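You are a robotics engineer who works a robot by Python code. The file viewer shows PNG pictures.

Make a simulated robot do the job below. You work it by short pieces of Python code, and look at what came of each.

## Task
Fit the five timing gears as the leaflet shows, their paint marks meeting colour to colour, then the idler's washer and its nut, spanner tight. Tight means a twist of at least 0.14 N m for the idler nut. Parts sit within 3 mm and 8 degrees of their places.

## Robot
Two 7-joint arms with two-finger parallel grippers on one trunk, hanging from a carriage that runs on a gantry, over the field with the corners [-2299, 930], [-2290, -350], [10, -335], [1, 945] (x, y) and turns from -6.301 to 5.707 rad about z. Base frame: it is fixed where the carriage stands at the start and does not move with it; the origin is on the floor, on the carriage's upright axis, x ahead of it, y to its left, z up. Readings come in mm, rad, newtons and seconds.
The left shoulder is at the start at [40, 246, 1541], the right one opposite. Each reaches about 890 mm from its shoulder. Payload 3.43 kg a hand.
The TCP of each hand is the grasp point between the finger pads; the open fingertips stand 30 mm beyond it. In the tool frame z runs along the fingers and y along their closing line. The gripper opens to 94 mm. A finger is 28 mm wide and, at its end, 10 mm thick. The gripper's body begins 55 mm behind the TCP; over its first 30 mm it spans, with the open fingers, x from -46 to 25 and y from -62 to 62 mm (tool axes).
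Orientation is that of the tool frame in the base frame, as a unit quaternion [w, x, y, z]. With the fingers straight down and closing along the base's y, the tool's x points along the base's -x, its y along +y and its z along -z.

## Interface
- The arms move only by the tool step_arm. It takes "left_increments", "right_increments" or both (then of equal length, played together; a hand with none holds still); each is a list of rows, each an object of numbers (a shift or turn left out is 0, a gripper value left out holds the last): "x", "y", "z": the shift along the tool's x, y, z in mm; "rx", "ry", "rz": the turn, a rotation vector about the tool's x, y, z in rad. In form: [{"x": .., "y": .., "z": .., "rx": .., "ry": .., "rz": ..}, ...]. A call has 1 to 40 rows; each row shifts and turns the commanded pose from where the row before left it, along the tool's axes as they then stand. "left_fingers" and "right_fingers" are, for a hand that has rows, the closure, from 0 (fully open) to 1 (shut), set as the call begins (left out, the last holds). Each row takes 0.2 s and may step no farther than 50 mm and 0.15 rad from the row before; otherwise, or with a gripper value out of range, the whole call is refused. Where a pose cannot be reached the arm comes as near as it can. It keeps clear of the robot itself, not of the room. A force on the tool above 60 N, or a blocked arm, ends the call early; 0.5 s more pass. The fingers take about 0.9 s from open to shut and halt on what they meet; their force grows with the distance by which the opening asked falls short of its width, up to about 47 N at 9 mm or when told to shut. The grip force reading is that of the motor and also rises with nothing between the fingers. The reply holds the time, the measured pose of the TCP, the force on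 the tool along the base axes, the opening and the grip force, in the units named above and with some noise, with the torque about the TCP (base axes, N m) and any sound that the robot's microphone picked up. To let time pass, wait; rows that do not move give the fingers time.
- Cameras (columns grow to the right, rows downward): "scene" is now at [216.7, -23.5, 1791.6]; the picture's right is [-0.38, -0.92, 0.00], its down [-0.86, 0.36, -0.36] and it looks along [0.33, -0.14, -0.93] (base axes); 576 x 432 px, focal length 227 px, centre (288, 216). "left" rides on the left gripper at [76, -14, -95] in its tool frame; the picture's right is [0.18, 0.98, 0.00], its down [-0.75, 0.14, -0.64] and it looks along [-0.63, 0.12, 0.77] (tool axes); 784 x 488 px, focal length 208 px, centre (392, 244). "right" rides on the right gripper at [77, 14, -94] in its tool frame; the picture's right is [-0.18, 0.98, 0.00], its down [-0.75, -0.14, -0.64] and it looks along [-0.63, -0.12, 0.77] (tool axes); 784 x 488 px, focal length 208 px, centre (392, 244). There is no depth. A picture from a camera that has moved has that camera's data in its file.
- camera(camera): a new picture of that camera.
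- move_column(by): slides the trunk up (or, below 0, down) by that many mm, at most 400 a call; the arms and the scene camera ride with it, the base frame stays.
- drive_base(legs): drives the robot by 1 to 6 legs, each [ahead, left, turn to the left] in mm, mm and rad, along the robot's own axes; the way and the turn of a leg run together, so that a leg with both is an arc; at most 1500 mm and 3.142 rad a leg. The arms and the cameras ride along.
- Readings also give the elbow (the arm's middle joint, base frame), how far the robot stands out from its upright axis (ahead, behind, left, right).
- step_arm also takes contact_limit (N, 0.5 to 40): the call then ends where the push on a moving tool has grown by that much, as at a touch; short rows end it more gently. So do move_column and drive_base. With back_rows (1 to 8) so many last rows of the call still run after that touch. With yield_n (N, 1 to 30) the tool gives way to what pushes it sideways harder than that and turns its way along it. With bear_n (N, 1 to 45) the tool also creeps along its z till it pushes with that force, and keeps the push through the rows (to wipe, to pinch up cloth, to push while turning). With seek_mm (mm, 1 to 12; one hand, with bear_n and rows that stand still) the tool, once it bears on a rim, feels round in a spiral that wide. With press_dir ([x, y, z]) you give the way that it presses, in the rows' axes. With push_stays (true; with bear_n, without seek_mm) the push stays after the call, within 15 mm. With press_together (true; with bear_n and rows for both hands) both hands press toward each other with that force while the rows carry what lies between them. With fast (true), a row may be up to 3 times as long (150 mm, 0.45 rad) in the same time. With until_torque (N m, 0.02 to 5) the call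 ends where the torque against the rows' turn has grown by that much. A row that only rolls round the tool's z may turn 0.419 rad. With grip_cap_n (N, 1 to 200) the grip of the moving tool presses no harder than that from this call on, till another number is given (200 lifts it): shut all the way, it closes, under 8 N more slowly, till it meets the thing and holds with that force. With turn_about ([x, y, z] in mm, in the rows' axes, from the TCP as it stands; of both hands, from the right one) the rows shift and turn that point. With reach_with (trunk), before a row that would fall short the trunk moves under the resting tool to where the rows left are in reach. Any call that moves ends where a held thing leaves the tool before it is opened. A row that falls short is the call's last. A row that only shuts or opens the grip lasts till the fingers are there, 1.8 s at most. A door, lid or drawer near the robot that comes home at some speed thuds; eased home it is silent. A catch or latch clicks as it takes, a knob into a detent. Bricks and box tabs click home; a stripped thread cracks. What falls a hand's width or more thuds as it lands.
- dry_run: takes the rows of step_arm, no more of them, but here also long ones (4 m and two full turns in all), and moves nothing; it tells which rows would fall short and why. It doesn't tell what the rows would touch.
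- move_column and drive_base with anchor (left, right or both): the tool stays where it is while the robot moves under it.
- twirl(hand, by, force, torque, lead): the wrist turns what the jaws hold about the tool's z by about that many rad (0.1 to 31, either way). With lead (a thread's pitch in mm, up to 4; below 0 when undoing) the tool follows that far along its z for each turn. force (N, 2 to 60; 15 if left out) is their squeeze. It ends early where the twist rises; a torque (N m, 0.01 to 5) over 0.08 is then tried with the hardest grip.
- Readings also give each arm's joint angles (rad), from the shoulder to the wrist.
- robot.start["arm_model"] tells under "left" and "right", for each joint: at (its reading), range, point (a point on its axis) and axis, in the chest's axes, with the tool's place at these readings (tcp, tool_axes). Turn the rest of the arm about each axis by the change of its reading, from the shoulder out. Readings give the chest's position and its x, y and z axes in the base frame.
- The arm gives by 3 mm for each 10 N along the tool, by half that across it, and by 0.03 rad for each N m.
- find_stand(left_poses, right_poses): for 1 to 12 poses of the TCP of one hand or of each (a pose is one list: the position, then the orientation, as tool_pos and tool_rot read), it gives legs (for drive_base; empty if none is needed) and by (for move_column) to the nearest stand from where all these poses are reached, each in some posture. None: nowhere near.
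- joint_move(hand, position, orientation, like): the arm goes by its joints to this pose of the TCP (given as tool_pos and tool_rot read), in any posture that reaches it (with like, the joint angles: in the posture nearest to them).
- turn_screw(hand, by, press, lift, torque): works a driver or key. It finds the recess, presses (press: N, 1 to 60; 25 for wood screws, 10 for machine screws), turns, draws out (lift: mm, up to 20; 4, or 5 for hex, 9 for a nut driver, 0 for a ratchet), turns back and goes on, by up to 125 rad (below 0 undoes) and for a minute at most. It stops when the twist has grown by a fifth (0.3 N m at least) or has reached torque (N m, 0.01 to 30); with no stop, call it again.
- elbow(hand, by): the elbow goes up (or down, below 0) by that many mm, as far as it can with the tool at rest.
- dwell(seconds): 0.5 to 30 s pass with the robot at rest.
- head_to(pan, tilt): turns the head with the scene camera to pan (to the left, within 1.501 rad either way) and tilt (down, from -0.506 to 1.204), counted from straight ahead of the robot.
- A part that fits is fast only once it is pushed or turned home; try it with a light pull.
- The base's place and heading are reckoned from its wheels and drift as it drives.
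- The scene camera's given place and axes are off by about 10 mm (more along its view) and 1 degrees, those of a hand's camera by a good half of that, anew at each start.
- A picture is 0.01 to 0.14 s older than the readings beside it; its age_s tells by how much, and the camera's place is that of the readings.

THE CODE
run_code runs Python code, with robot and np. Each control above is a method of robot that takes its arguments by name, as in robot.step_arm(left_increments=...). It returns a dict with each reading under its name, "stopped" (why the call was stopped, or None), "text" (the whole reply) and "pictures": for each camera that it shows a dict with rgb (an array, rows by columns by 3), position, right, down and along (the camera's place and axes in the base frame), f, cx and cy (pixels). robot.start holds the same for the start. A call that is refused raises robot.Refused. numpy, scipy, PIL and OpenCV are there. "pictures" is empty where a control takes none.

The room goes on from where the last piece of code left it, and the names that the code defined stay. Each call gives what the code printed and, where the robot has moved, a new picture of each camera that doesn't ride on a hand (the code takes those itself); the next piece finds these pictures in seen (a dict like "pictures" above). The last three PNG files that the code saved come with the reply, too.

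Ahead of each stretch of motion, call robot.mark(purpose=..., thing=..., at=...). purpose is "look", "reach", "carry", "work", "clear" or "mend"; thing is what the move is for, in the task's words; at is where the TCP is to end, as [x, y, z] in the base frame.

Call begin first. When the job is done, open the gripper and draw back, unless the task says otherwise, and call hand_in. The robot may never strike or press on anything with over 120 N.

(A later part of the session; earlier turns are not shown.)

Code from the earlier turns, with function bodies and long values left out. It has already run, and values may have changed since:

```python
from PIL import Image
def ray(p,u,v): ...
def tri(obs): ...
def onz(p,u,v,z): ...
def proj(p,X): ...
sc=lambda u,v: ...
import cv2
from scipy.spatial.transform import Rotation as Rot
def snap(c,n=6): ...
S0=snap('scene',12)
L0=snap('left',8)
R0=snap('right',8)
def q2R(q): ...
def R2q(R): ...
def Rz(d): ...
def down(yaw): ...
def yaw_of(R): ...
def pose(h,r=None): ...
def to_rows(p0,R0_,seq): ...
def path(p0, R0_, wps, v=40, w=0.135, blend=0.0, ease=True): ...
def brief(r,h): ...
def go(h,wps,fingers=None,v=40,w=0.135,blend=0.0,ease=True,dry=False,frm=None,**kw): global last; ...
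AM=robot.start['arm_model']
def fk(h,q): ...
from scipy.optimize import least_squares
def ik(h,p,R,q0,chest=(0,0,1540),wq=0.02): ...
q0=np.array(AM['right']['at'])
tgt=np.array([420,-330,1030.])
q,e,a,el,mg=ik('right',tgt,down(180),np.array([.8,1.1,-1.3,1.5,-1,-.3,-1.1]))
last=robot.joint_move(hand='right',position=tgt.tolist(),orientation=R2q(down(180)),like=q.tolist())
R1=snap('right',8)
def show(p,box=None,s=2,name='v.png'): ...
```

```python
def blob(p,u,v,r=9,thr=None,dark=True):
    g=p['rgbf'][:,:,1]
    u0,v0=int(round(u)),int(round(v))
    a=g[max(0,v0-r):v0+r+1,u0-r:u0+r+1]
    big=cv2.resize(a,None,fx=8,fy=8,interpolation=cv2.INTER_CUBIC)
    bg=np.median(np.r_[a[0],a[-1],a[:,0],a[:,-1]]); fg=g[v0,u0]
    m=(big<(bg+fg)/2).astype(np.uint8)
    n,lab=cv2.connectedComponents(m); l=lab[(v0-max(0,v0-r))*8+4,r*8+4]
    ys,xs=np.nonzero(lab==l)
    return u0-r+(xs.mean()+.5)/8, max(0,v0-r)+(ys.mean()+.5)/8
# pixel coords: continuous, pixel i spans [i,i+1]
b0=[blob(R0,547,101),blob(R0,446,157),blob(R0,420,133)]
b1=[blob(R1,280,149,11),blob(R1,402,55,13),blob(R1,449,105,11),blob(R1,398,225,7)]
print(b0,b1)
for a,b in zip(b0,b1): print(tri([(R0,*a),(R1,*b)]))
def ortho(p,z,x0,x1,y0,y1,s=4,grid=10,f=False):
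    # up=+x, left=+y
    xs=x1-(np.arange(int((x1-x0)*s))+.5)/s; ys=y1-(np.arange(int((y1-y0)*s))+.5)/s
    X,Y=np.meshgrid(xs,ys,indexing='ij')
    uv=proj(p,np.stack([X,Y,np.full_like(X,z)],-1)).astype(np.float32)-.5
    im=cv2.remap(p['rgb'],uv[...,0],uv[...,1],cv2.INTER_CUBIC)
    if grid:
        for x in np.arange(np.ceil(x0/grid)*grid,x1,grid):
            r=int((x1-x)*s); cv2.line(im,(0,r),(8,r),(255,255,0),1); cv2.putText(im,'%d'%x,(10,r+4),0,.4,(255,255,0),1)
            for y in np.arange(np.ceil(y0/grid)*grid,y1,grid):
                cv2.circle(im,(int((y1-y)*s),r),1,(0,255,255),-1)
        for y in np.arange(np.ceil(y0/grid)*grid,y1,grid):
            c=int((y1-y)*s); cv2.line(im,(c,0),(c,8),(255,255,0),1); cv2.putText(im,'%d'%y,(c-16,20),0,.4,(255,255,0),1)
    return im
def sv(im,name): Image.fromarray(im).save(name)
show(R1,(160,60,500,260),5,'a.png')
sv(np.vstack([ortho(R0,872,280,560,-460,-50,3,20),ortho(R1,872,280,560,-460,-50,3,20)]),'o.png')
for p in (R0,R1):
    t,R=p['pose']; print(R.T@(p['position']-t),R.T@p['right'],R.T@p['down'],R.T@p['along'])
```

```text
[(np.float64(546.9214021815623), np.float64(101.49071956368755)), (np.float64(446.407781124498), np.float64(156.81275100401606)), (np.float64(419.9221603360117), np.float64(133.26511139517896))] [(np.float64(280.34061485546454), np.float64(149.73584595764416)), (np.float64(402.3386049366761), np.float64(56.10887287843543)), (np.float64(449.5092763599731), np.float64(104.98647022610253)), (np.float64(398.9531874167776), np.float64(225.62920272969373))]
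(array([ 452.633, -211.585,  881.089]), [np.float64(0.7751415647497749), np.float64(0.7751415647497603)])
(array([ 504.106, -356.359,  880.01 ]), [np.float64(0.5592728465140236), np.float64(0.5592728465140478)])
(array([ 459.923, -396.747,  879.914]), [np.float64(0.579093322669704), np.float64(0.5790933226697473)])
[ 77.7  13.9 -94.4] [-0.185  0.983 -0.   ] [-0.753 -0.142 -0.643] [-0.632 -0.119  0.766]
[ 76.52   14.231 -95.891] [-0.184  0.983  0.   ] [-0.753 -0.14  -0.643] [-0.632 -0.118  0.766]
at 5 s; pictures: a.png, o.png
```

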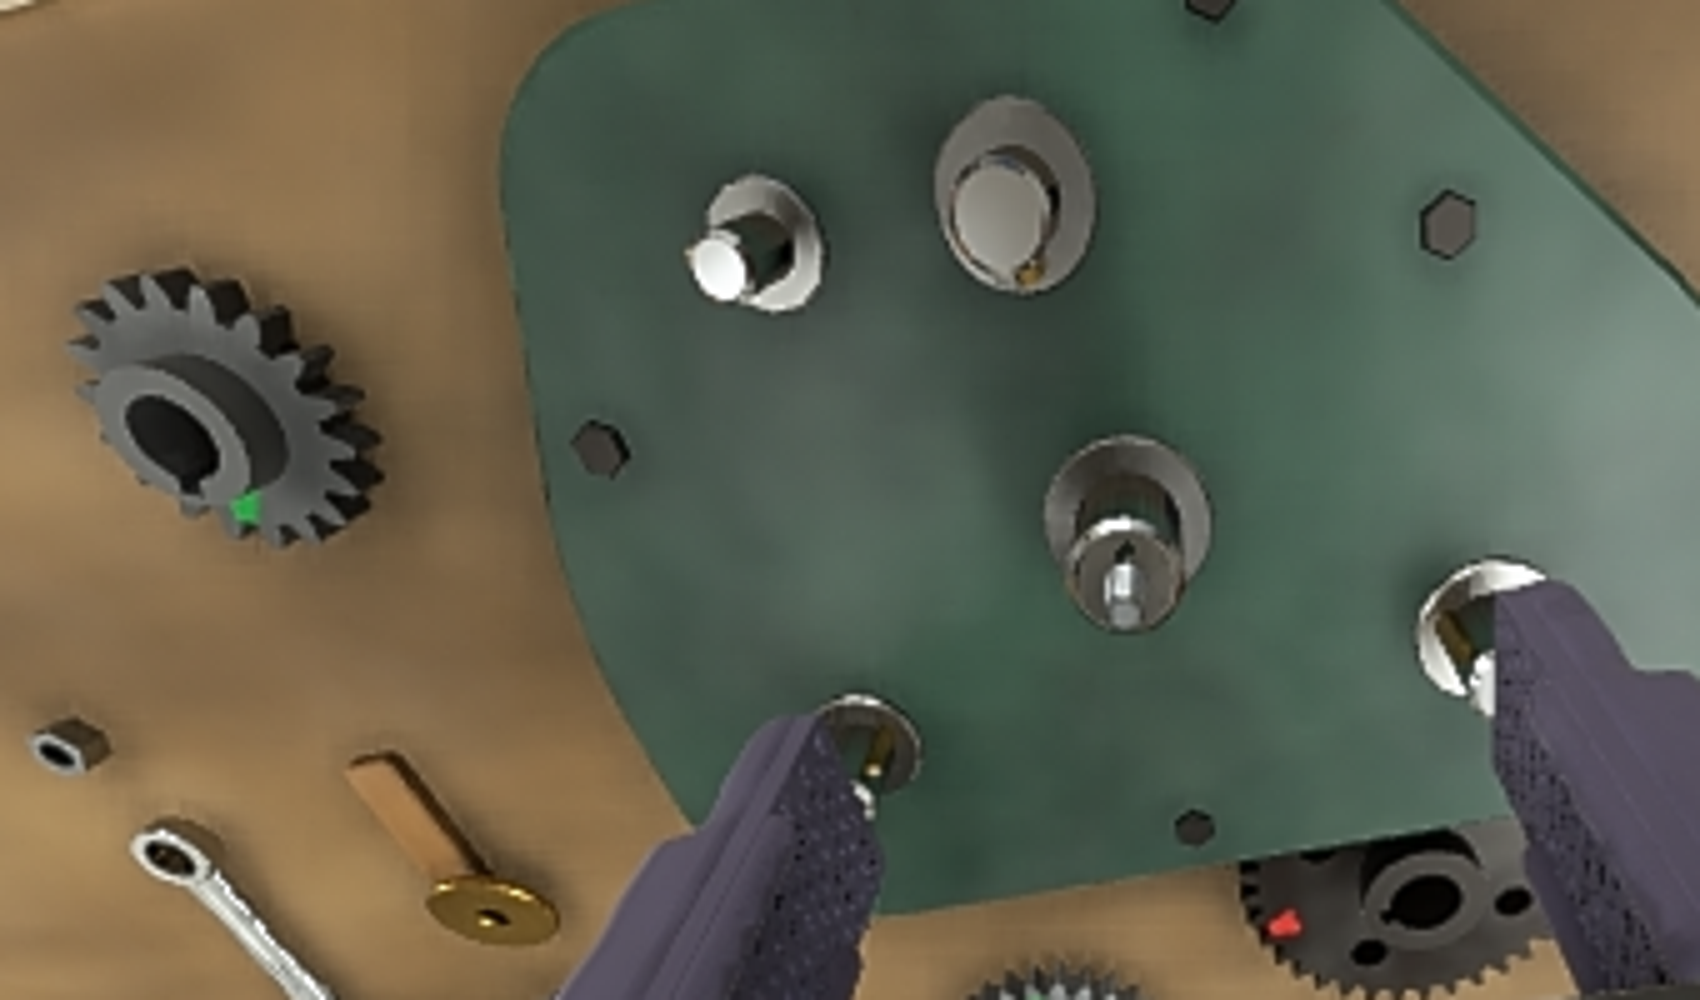

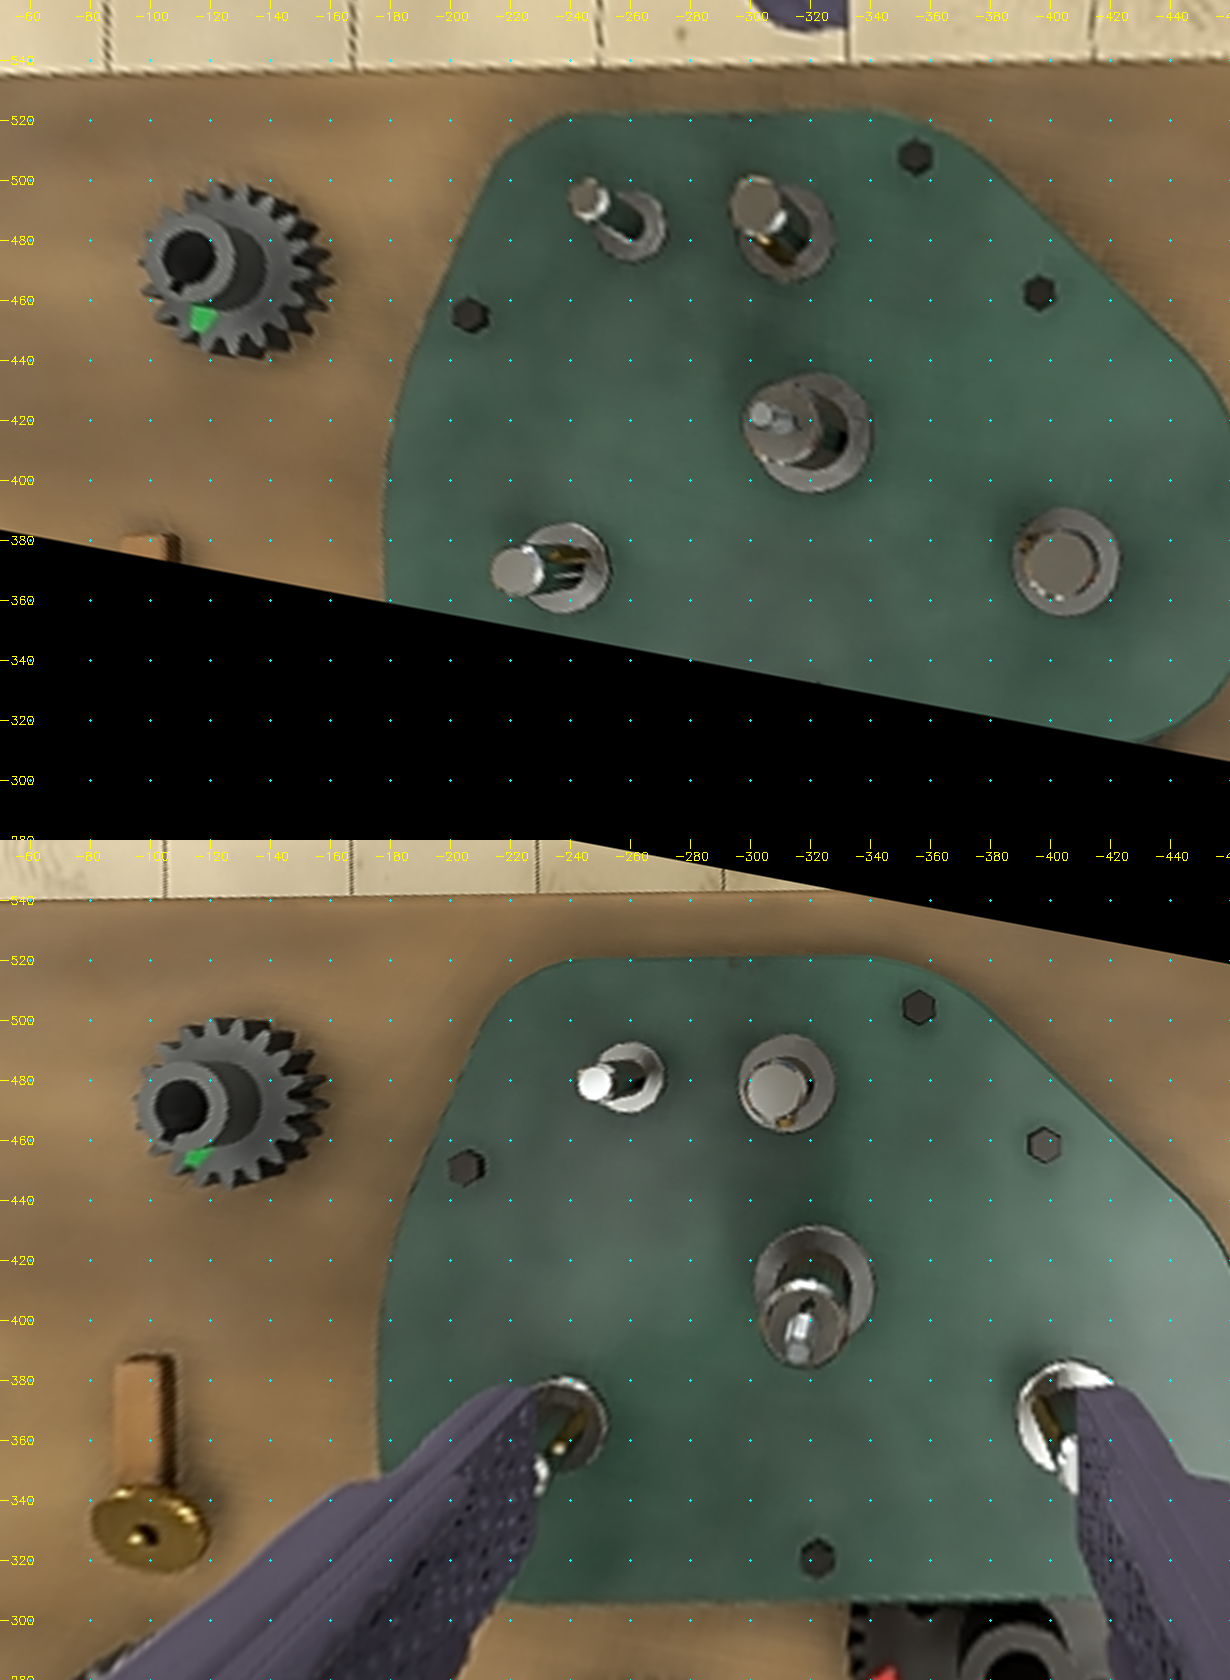

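```python
for i in range(3):
    r=robot.camera(camera='right'); p=r['pictures']['right']; print(p['position'],p['along'],p['age_s'],r['taken'], p['rgb'][100,300])
def op(p,z,x1,y1,s,c,r):  # ortho pixel -> image pixel
    return (p,*proj(p,[x1-r/s,y1-c/s,z]))
o0=lambda c,r:op(R0,872,560,-50,3,c,r); o1=lambda c,r:op(R1,872,560,-50,3,c,r-840)
print('hub top',tri([o0(189,257),o1(181,1106)]))
print('mark tip',tri([o0(201,333),o1(196,1166)]))
print('crank top',tri([o0(757,203),o1(776,1089)]))
print('crank seat',tri([o0(785,232),o1(787,1083)]))
print('oil top',tri([o0(586,197),o1(594,1083)]))
print('oil seat',tri([o0(631,226),o1(629,1076)]))
print('idler seat',tri([o0(814,432),o1(814,1286)]))
print('idler top',tri([o0(782,420),o1(803,1328)]))
print('stud top',tri([o0(761,413),o1(797,1351)]))
print('block corner',tri([o0(164,535),o1(160,1357)]))
print('table corner',tri([(R0,377.5,187),(S0,200+752/5,180+80/5)]))
```

```text
[ 496.1 -344.4 1126.1] [-0.63   0.116 -0.768] 0.045  [55 64 57]
[ 496.1 -344.4 1126.1] [-0.63   0.116 -0.768] 0.045  [52 62 55]
[ 496.1 -344.4 1126.1] [-0.63   0.116 -0.768] 0.045  [54 64 57]
hub top (array([ 472.126, -119.699,  881.09 ]), [np.float64(0.7205567786104136), np.float64(0.7205567786104402)])
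mark tip (array([ 450.275, -111.194,  866.24 ]), [np.float64(0.7700008221606813), np.float64(0.770000822160582)])
crank top (array([ 480.122, -314.567,  910.33 ]), [np.float64(0.573100743463514), np.float64(0.5731007434633608)])
crank seat (array([ 479.835, -313.943,  881.016]), [np.float64(0.537655524446005), np.float64(0.5376555244459613)])
oil top (array([ 481.805, -263.557,  911.061]), [np.float64(0.7143543998991408), np.float64(0.7143543998991564)])
oil seat (array([ 482.038, -263.239,  880.364]), [np.float64(0.7801448894901452), np.float64(0.7801448894900223)])
idler seat (array([ 414.684, -322.951,  880.834]), [np.float64(0.9057210406019665), np.float64(0.9057210406019925)])
idler top (array([ 414.551, -323.112,  915.156]), [np.float64(0.9902424357363466), np.float64(0.9902424357363894)])
stud top (array([ 414.778, -322.809,  931.457]), [np.float64(0.4626893033695326), np.float64(0.4626893033696317)])
block corner (array([381.938, -91.623, 858.317]), [np.float64(0.9068210862861346), np.float64(0.9068210862862287)])
table corner (array([ 561.297, -493.294,  801.753]), [np.float64(8.199968866787883), np.float64(8.199968866788064)])
at 5 s; pictures: none, as the robot has not moved
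```

```python
V=[R0,R1]
def look(h='right',n=6):
    p=snap(h,n); p['pose']=pose(h); p['hand']=h; p['q']=last[h+'_joint angles']; p['open']=last[h+'_opening']; V.append(p)
    t,R=p['pose']; print('view',len(V)-1,'cam in tool',R.T@(p['position']-t))
    return p
cl=lambda mm:float(1-mm/94)
robot.mark(purpose='reach',thing='small timing gear (green mark)',at=[472,-120,899])
go('right',[([472,-120,950],down(160))],fingers=cl(52))
p=look(); show(p,(160,0,620,300),3.5)
```

```text
t=6.5 right pos [ 471.8 -118.9  951.2] yaw 160.19 z-axis [-0.004  0.003 -1.   ] F [0.3, -0.3, 0.9] T [0.0, -0.01, -0.02] open 51.7 grip 0.0 q [0.838, 0.307, -1.356, 1.052, -1.145, -0.56, -0.681] stopped: None {"right joints allow a turn about the tool's z of": [6.109, -2.967]}
view 2 cam in tool [ 76.167  13.858 -93.845]
at 7 s; pictures: scene, v.png
```

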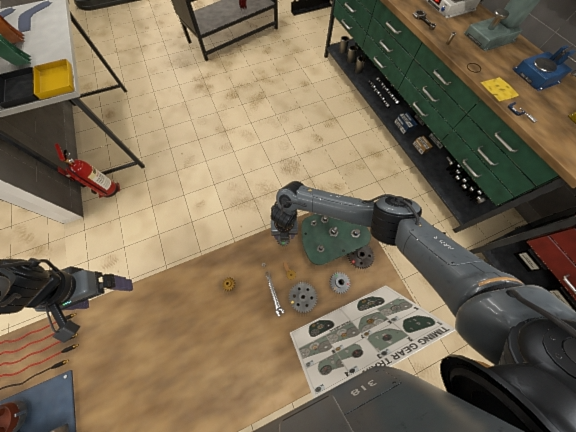

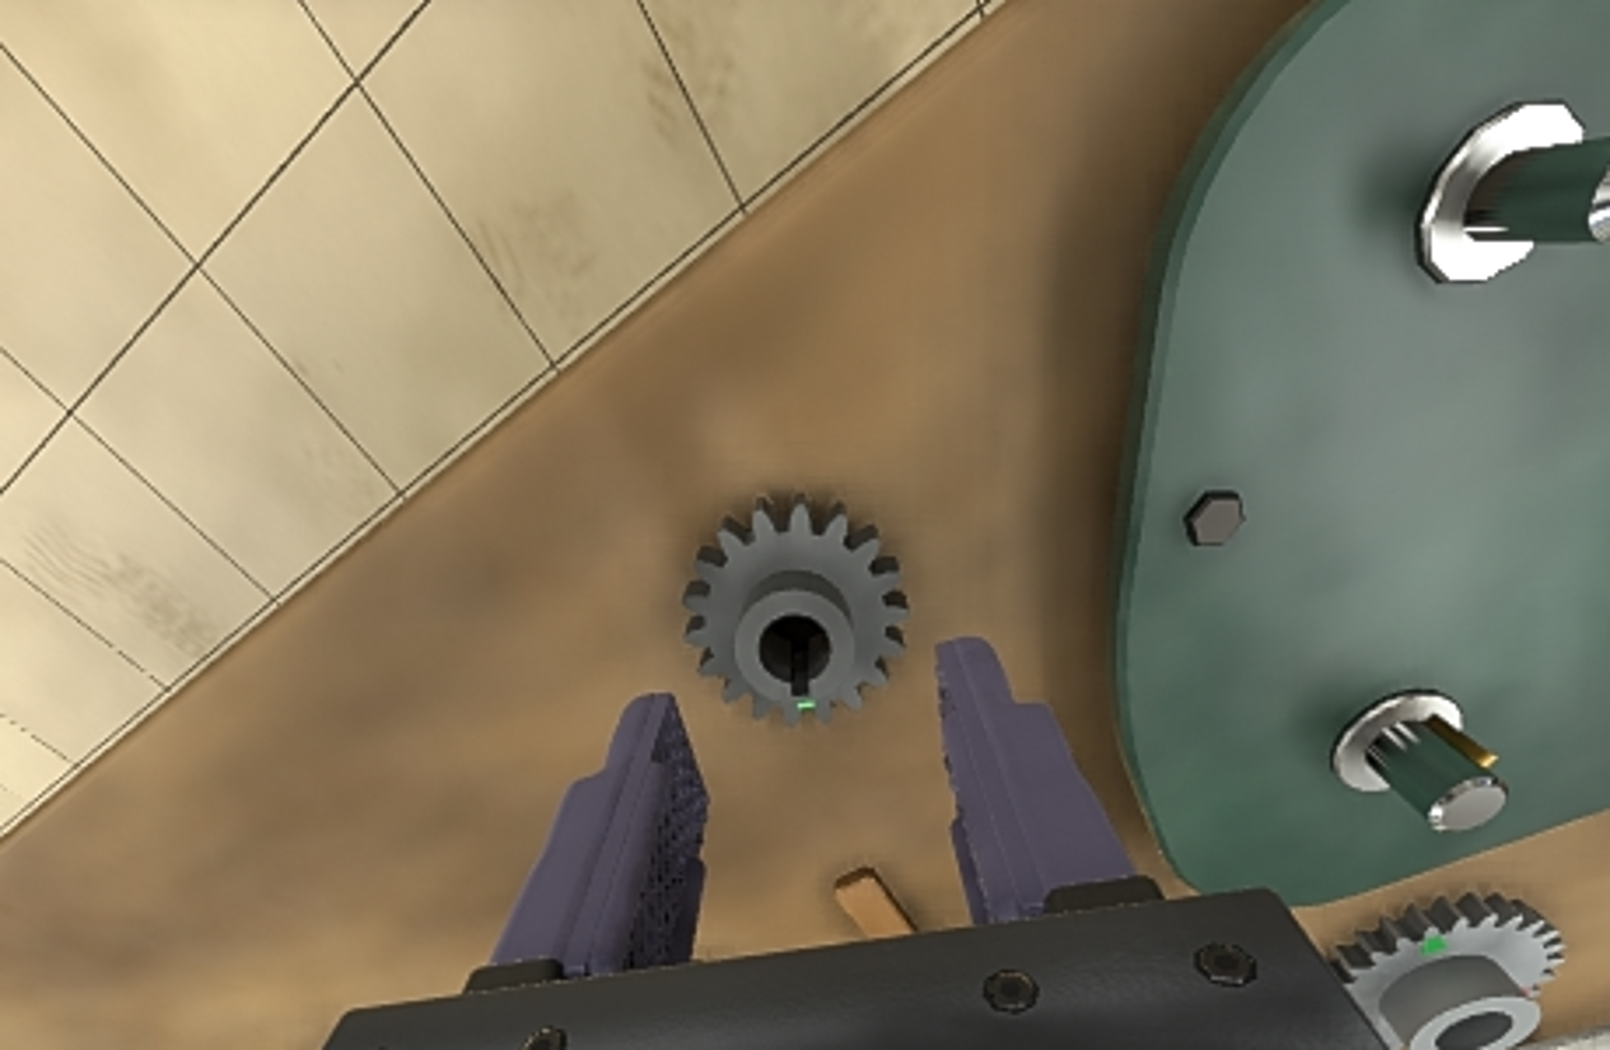

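```python
sv(np.vstack([ortho(p,0,0,1600,-2000,1500,.35,0) for p in V[:3]]),'o.png')
```

```text
at 7 s; pictures: o.png
```

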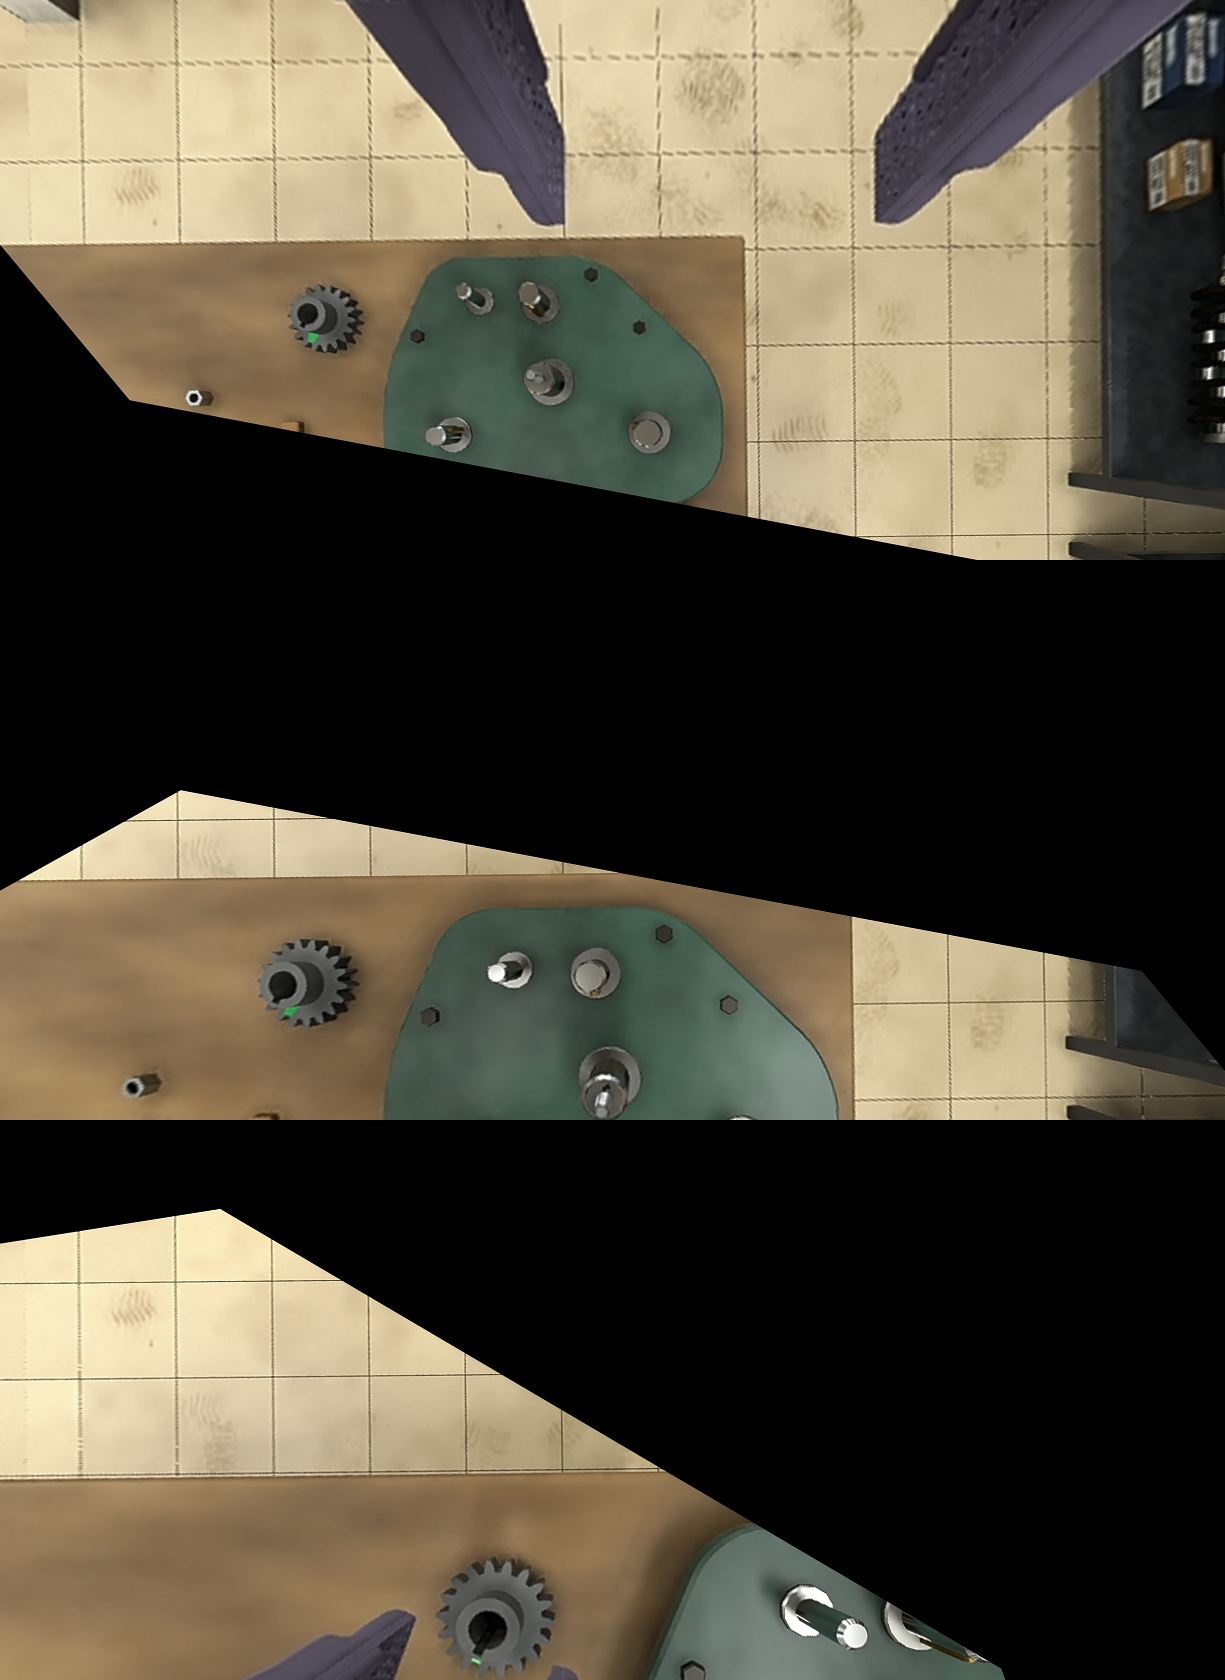

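```python
from scipy.ndimage import map_coordinates, gaussian_filter
for p in V: p.setdefault('hand','right')
def camR(p):
    M=np.array([p['right'],p['down'],p['along']]).T; u,s,vt=np.linalg.svd(M); return u@vt
RTC={'right':Rot.from_matrix([p['pose'][1].T@camR(p) for p in V]).mean().as_matrix()}
TTC={'right':np.array([76.8,14.0,-94.7])}
HE={'right':np.zeros(7)}
def cal(p,he=None,dv=None):
    h=p['hand']; he=HE[h] if he is None else he; dv=p.get('dv',np.zeros(6)) if dv is None else dv
    Rt=Rot.from_rotvec(dv[3:]*1e-3).as_matrix()@camR(p)@RTC[h].T; t=p['pose'][0]+dv[:3]
    Rc=Rt@Rot.from_rotvec(he[3:6]*1e-3).as_matrix()@RTC[h]
    return dict(rgb=p['rgb'],rgbf=p['rgbf'],position=t+Rt@(TTC[h]+he[:3]),right=Rc[:,0],down=Rc[:,1],along=Rc[:,2],f=p['f']+he[6],cx=p['cx'],cy=p['cy'],tool=(t,Rt))
def back(c,uv,z):
    uv=np.atleast_2d(uv)
    d=c['along']+np.outer((uv[:,0]-c['cx'])/c['f'],c['right'])+np.outer((uv[:,1]-c['cy'])/c['f'],c['down'])
    return c['position']+d*((z-c['position'][2])/d[:,2])[:,None]
def samp(c,uv):
    return np.stack([map_coordinates(c['rgbf'][:,:,k],[uv[...,1]-.5,uv[...,0]-.5],order=3,mode='nearest') for k in range(3)],-1)
def search(c,X,T,N,k=2.5,mode='edge',thr=8):
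    # X pts, T tangents, N in-plane normals (world); returns uv, px per mm
    ok=((X-c['position'])@c['along'])>20; X,T,N=X[ok],T[ok],N[ok]
    uv=proj(c,X); t=proj(c,X+T*.01)-uv; t/=np.linalg.norm(t,axis=1)[:,None]; n=np.c_[-t[:,1],t[:,0]]
    sc=((proj(c,X+N*.01)-uv)*n).sum(1)/.01; n*=np.sign(sc)[:,None]; sc=abs(sc)
    ok=(uv[:,0]>k+2)&(uv[:,0]<782-k)&(uv[:,1]>k+2)&(uv[:,1]<486-k); uv,t,n,sc=uv[ok],t[ok],n[ok],sc[ok]
    if not len(uv): return np.zeros((0,2)),np.zeros(0)
    s=np.arange(-k-1.5,k+1.501,.1)
    pr=samp(c,np.array([uv[:,None]+n[:,None]*s[None,:,None]+t[:,None]*a for a in ((-2,-1,0,1,2) if mode=='ridge' else (-.7,0,.7))])).mean(0)
    if mode=='ridge':
        g=pr.mean(-1); r=np.minimum(g[:,30:],g[:,:-30])-g[:,15:-15]; r2=(g[:,30:]+g[:,:-30])/2-g[:,15:-15]
        i=r2.argmax(1); ar=np.arange(len(i)); ok=(r[ar,i]>thr)&(np.minimum(g[ar,i],g[ar,i+30])>165)
    else:
        d=pr[:,20:-10]-pr[:,10:-20]
        r={'edge':np.linalg.norm(d,axis=-1)/1.73,'up':d.mean(-1),'dn':-d.mean(-1)}[mode]
        i=r.argmax(1); ok=r.max(1)>thr
    ok&=(i>0)&(i<r.shape[1]-1)
    return (uv+n*s[15:-15][i][:,None])[ok],sc[ok]
G=np.array([345.,-110,275,8.])  # x0,y0,spacing,mrad
def floorpts(c,k=4):
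    th=G[3]*1e-3; ex=np.array([np.cos(th),np.sin(th),0]); ey=np.array([-np.sin(th),np.cos(th),0]); o=np.array([G[0],G[1],0]); out=[]
    for ax,(a,b) in enumerate([(ex,ey),(ey,ex)]):
        X=np.array([o+a*i*G[2]+b*(j+f)*G[2] for i in range(-6,7) for j in range(-6,7) for f in (.15,.32,.5,.68,.85)])
        uv,sc=search(c,X,np.tile(b,(len(X),1)),np.tile(a,(len(X),1)),k,'ridge',15)
        ok=sc*G[2]>14; uv,sc=uv[ok],sc[ok]
        idx=np.round((back(c,uv,0)-o)@a/G[2]) if len(uv) else np.zeros(0); out.append((uv,sc,idx))
    return out
def circpts(c,x,y,z,r,k=2.5,mode='edge',arc=(0,360),thr=8,n=48):
    a=np.radians(np.linspace(*arc,n,endpoint=False)); N=np.c_[np.cos(a),np.sin(a),0*a]; T=np.c_[-np.sin(a),np.cos(a),0*a]
    return search(c,np.array([x,y,z])+r*N,T,N,k,mode,thr)
def fitcirc(c,x,y,z,r,k=3,mode='edge',arc=(0,360),thr=8,fixr=False,pr=True):
    r0=r
    for kk in (k,k,max(1.2,k/2),1.2):
        uv,sc=circpts(c,x,y,z,r,kk,mode,arc,thr)
        if len(uv)<6: print('circle: too few'); return None
        X=back(c,uv,z)
        s=least_squares(lambda a:np.r_[(np.hypot(X[:,0]-a[0],X[:,1]-a[1])-a[2])*sc,np.ones(30)*(a[2]-r0)*(20 if fixr else .01)],[x,y,r],loss='soft_l1',f_scale=.25); x,y,r=s.x
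    if pr: print('circle z=%.1f'%z,s.x.round(2),'n',len(uv),'med %.2f'%np.median(abs(s.fun[:len(uv)])))
    return dict(c=np.array([x,y,z]),r=r,uv=uv,sc=sc,cuv=proj(c,[x,y,z]))
OBS=[]  # (view, name, uv, sigma px)
for nm,a in zip(['b1','b2','b3'],b0): OBS.append((0,nm,np.array(a),.25))
for nm,a in zip(['b1','b2','b3','b4'],b1): OBS.append((1,nm,np.array(a),.25))
PT={}
def BA(verbose=True,sp=.4,sr=1.5):
    global G
    names=sorted({o[1] for o in OBS if sum(b[1]==o[1] for b in OBS)>1})
    for nm in names:
        if nm not in PT: PT[nm]=tri([(cal(V[o[0]]),*o[2]) for o in OBS if o[1]==nm])[0]
    vs=[i for i,p in enumerate(V) if p['hand']=='right' and ('fl' in p or any(o[0]==i for o in OBS))]
    x0=np.r_[HE['right'],G,np.ravel([V[i].get('dv',np.zeros(6)) for i in vs]),np.ravel([PT[n] for n in names])]
    k0=11+6*len(vs)
    rob=lambda r:np.sign(r)*np.sqrt(2*np.log1p(r*r/2))
    def res(x,info=False):
        he=x[:7]; g=x[7:11]; dv=x[11:k0].reshape(-1,6); pts=dict(zip(names,x[k0:].reshape(-1,3)))
        out=[he/np.r_[4,4,4,10,10,10,.3],(dv/np.r_[sp,sp,sp,sr,sr,sr]).ravel()]
        th=g[3]*1e-3; E=[np.array([np.cos(th),np.sin(th),0]),np.array([-np.sin(th),np.cos(th),0])]; o=np.array([g[0],g[1],0])
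        for j,i in enumerate(vs):
            c=cal(V[i],he,dv[j]); fr=[]
            for a,(uv,sc,idx) in zip(E,V[i].get('fl',[])):
                if len(uv): r=((back(c,uv,0)-o)@a-idx*g[2])*sc; fr+=list(r); out.append(rob(r/.25)*.6)
            pr={}
            for vi,nm,uv,sg in OBS:
                if vi==i and nm in pts: r=proj(c,pts[nm])-uv; out.append(rob(r/sg/2)*2); pr[nm]=r.round(2).tolist()
            if info: print(i,'dv',dv[j].round(2),'floor',len(fr),round(np.median(np.abs(fr)),2) if fr else None,pr)
        return np.concatenate(out)
    s=least_squares(res,x0,diff_step=None); x=s.x
    sd=np.sqrt(np.diag(np.linalg.inv(s.jac.T@s.jac)))
    HE['right']=x[:7]; G=x[7:11]
    for j,i in enumerate(vs): V[i]['dv']=x[11+6*j:17+6*j]
    for j,n in enumerate(names): PT[n]=x[k0+3*j:k0+3*j+3]
    print('HE',x[:7].round(2),'sd',sd[:7].round(2),'G',G.round(2))
    if verbose: res(x,True)
    for j,n in enumerate(names): print('  ',n,PT[n].round(2))
for p in V: p['fl']=floorpts(cal(p),5)
BA()
for p in V: p['fl']=floorpts(cal(p),2)
BA()
```

```text
HE [-0.91  0.38 -4.69 -2.34  4.77  5.38  0.05] sd [0.69 0.64 3.02 0.89 0.99 8.64 0.18] G [ 328.07 -113.69  275.5     6.36]
0 dv [ 0.03 -0.   -0.23  0.05  0.4  -0.05] floor 343 0.04 {'b1': [-0.11, -0.01], 'b2': [0.0, -0.0], 'b3': [0.03, -0.03]}
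1 dv [ 0.03  0.14  0.32  0.33 -0.65 -0.18] floor 95 0.05 {'b1': [-0.09, 0.05], 'b2': [0.0, -0.0], 'b3': [0.02, -0.02]}
2 dv [-0.06 -0.14 -0.04 -0.01  0.94  0.1 ] floor 71 0.05 {}
   b1 [ 453.97 -211.04  884.75]
   b2 [ 504.37 -356.37  885.45]
   b3 [ 460.22 -396.3   885.  ]
HE [-0.75  0.65 -6.53 -2.35  5.1  11.18 -0.02] sd [0.66 0.49 2.86 0.88 0.95 5.67 0.14] G [ 328.75 -112.57  275.92    0.91]
0 dv [ 0.03 -0.01 -0.29  0.11  0.51  0.26] floor 340 0.02 {'b1': [-0.08, -0.01], 'b2': [-0.02, 0.02], 'b3': [0.02, -0.02]}
1 dv [ 0.08  0.17  0.29  0.34 -0.42 -0.6 ] floor 113 0.04 {'b1': [-0.06, 0.04], 'b2': [-0.01, 0.01], 'b3': [0.01, -0.01]}
2 dv [-0.11 -0.15  0.06 -0.02  0.79  0.08] floor 152 0.04 {}
   b1 [ 454.97 -210.63  885.74]
   b2 [ 504.6  -356.72  886.68]
   b3 [ 460.12 -396.45  886.35]
at 7 s; pictures: none, as the robot has not moved
```

```python
def toolcam(p,he=None):
    h=p['hand']; he=HE[h] if he is None else he
    Rc=Rot.from_rotvec(he[3:6]*1e-3).as_matrix()@RTC[h]
    return dict(rgb=p['rgb'],rgbf=p['rgbf'],position=TTC[h]+he[:3],right=Rc[:,0],down=Rc[:,1],along=Rc[:,2],f=p['f']+he[6],cx=p['cx'],cy=p['cy'])
def padview(p,side,s=9):
    c=toolcam(p); xs=np.arange(-22,22,1/s); zs=np.arange(-15,40,1/s); Z,X=np.meshgrid(zs,xs,indexing='ij')
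    uv=proj(c,np.stack([X,np.full_like(X,side*p['open']/2),Z],-1)).astype(np.float32)-.5
    im=cv2.remap(p['rgb'],uv[...,0],uv[...,1],cv2.INTER_CUBIC); im=(255*(im/255.)**.6).astype(np.uint8)
    for x in range(-20,21,5):
        for z in range(-10,40,5): cv2.circle(im,(int((x+22)*s),int((z+15)*s)),2 if (x==0 or z==30) else 1,(255,255,0),-1)
    return im
V[0]['open']=V[1]['open']=94
sv(np.vstack([np.hstack([padview(V[i],sd) for i in range(3)]) for sd in (-1,1)]),'o.png')
show(V[2],(280,160,500,310),7,'a.png'); show(V[0],(230,160,600,330),4.4,'b.png')
```

```text
at 7 s; pictures: o.png, a.png, b.png
```

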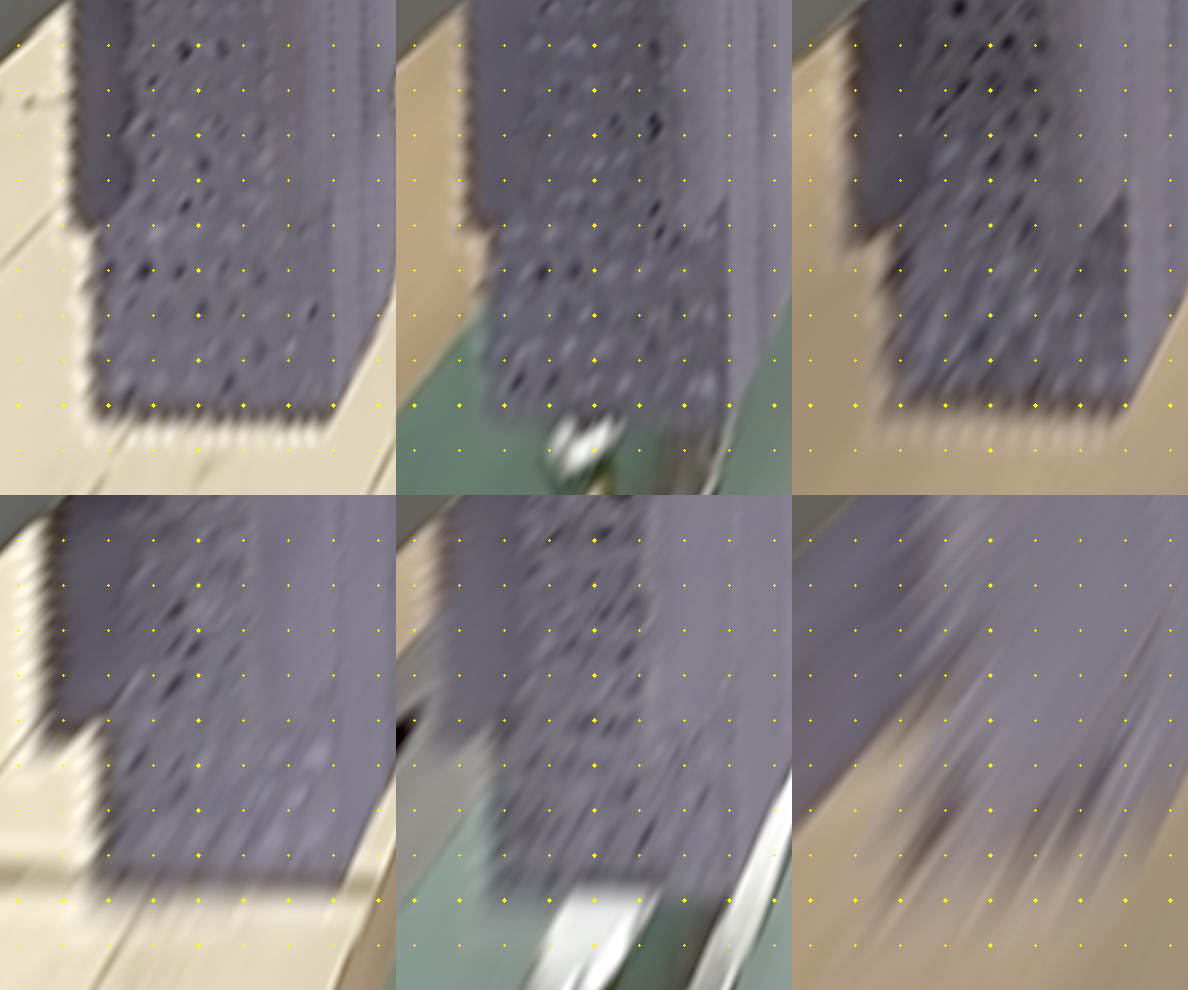

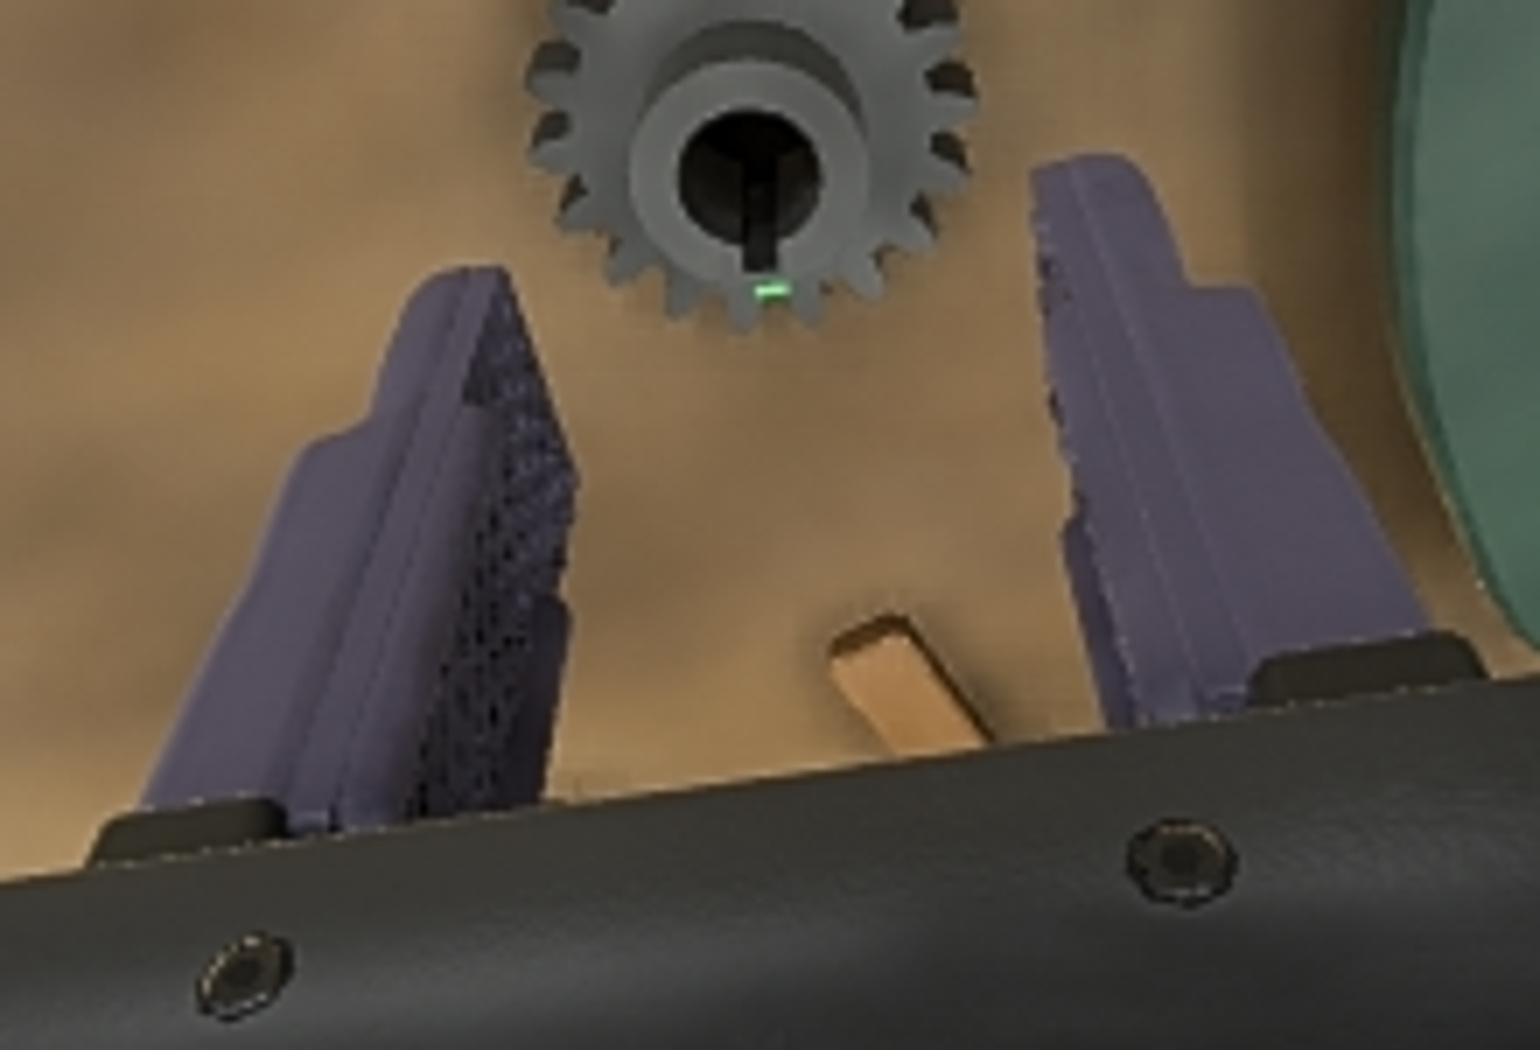

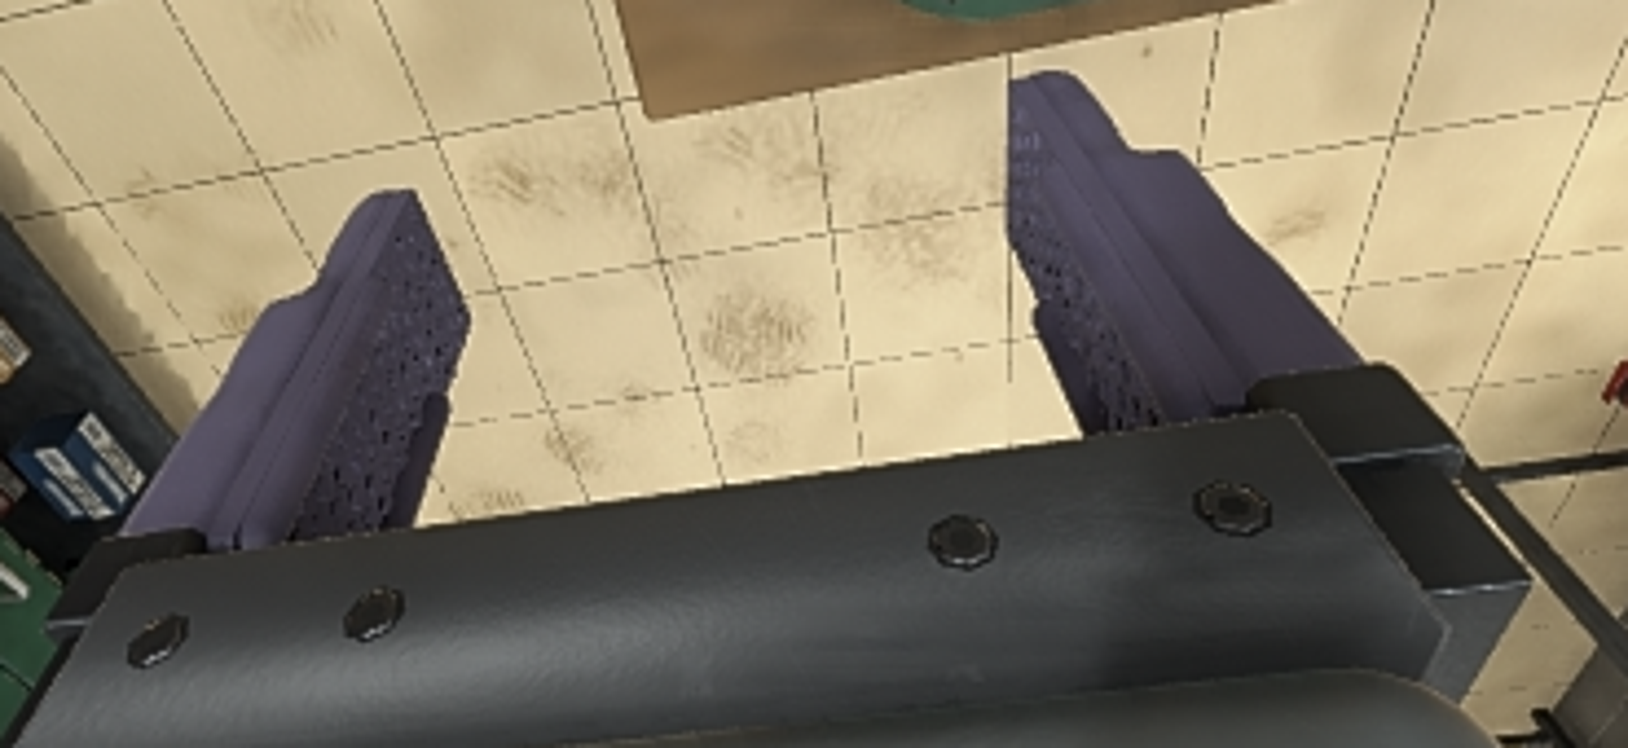

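```python
FO=[(51.7,-1,0,280+505/7,160+266/7),(51.7,-1,1,280+581/7,160+478/7),(51.7,1,0,280+1031/7,160+170/7),
    (94,-1,0,230+414/4.4,160+190/4.4),(94,-1,1,230+471/4.4,160+319/4.4),(94,1,0,230+1009/4.4,160+81/4.4),(94,1,1,230+1008/4.4,160+235/4.4)]
def fres(a):
    he=HE['right'].copy(); he[1]=a[4]; he[5]=a[5]
    c=toolcam(V[0],he)
    return np.ravel([proj(c,[a[k],sd*(o/2+a[3]),a[2]])-[u,v] for o,sd,k,u,v in FO])
s=least_squares(fres,[14,-14,30,0,0,0]); print('xn xf zt e camy camyaw',s.x.round(2),s.fun.round(2))
def draw(c,circs,box,s=8):
    im=np.array(Image.fromarray(c['rgb']).crop(box).resize((int((box[2]-box[0])*s),int((box[3]-box[1])*s)),Image.BICUBIC))
    for k in circs:
        if k is None: continue
        for u,v in k['uv']: cv2.circle(im,(int((u-box[0])*s),int((v-box[1])*s)),1,(255,0,0),-1)
    return im
C=[cal(p) for p in V]
ims=[]
for z,x,y in [(887,472,-119),(916,480,-315),(916,373,-243),(916,482,-264)]:
    ims.append(np.hstack([ortho(c,z,x-20,x+20,y-20,y+20,10,10) for c in C]))
sv(np.vstack(ims),'o.png')
```

```text
xn xf zt e camy camyaw [ 14.24 -12.56  31.99   0.44  -0.17   4.64] [ 0.16 -0.1  -0.13  0.23  0.03  0.08 -0.17 -0.16  0.16  0.15  0.11  0.16 -0.17 -0.36]
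at 7 s; pictures: o.png
```

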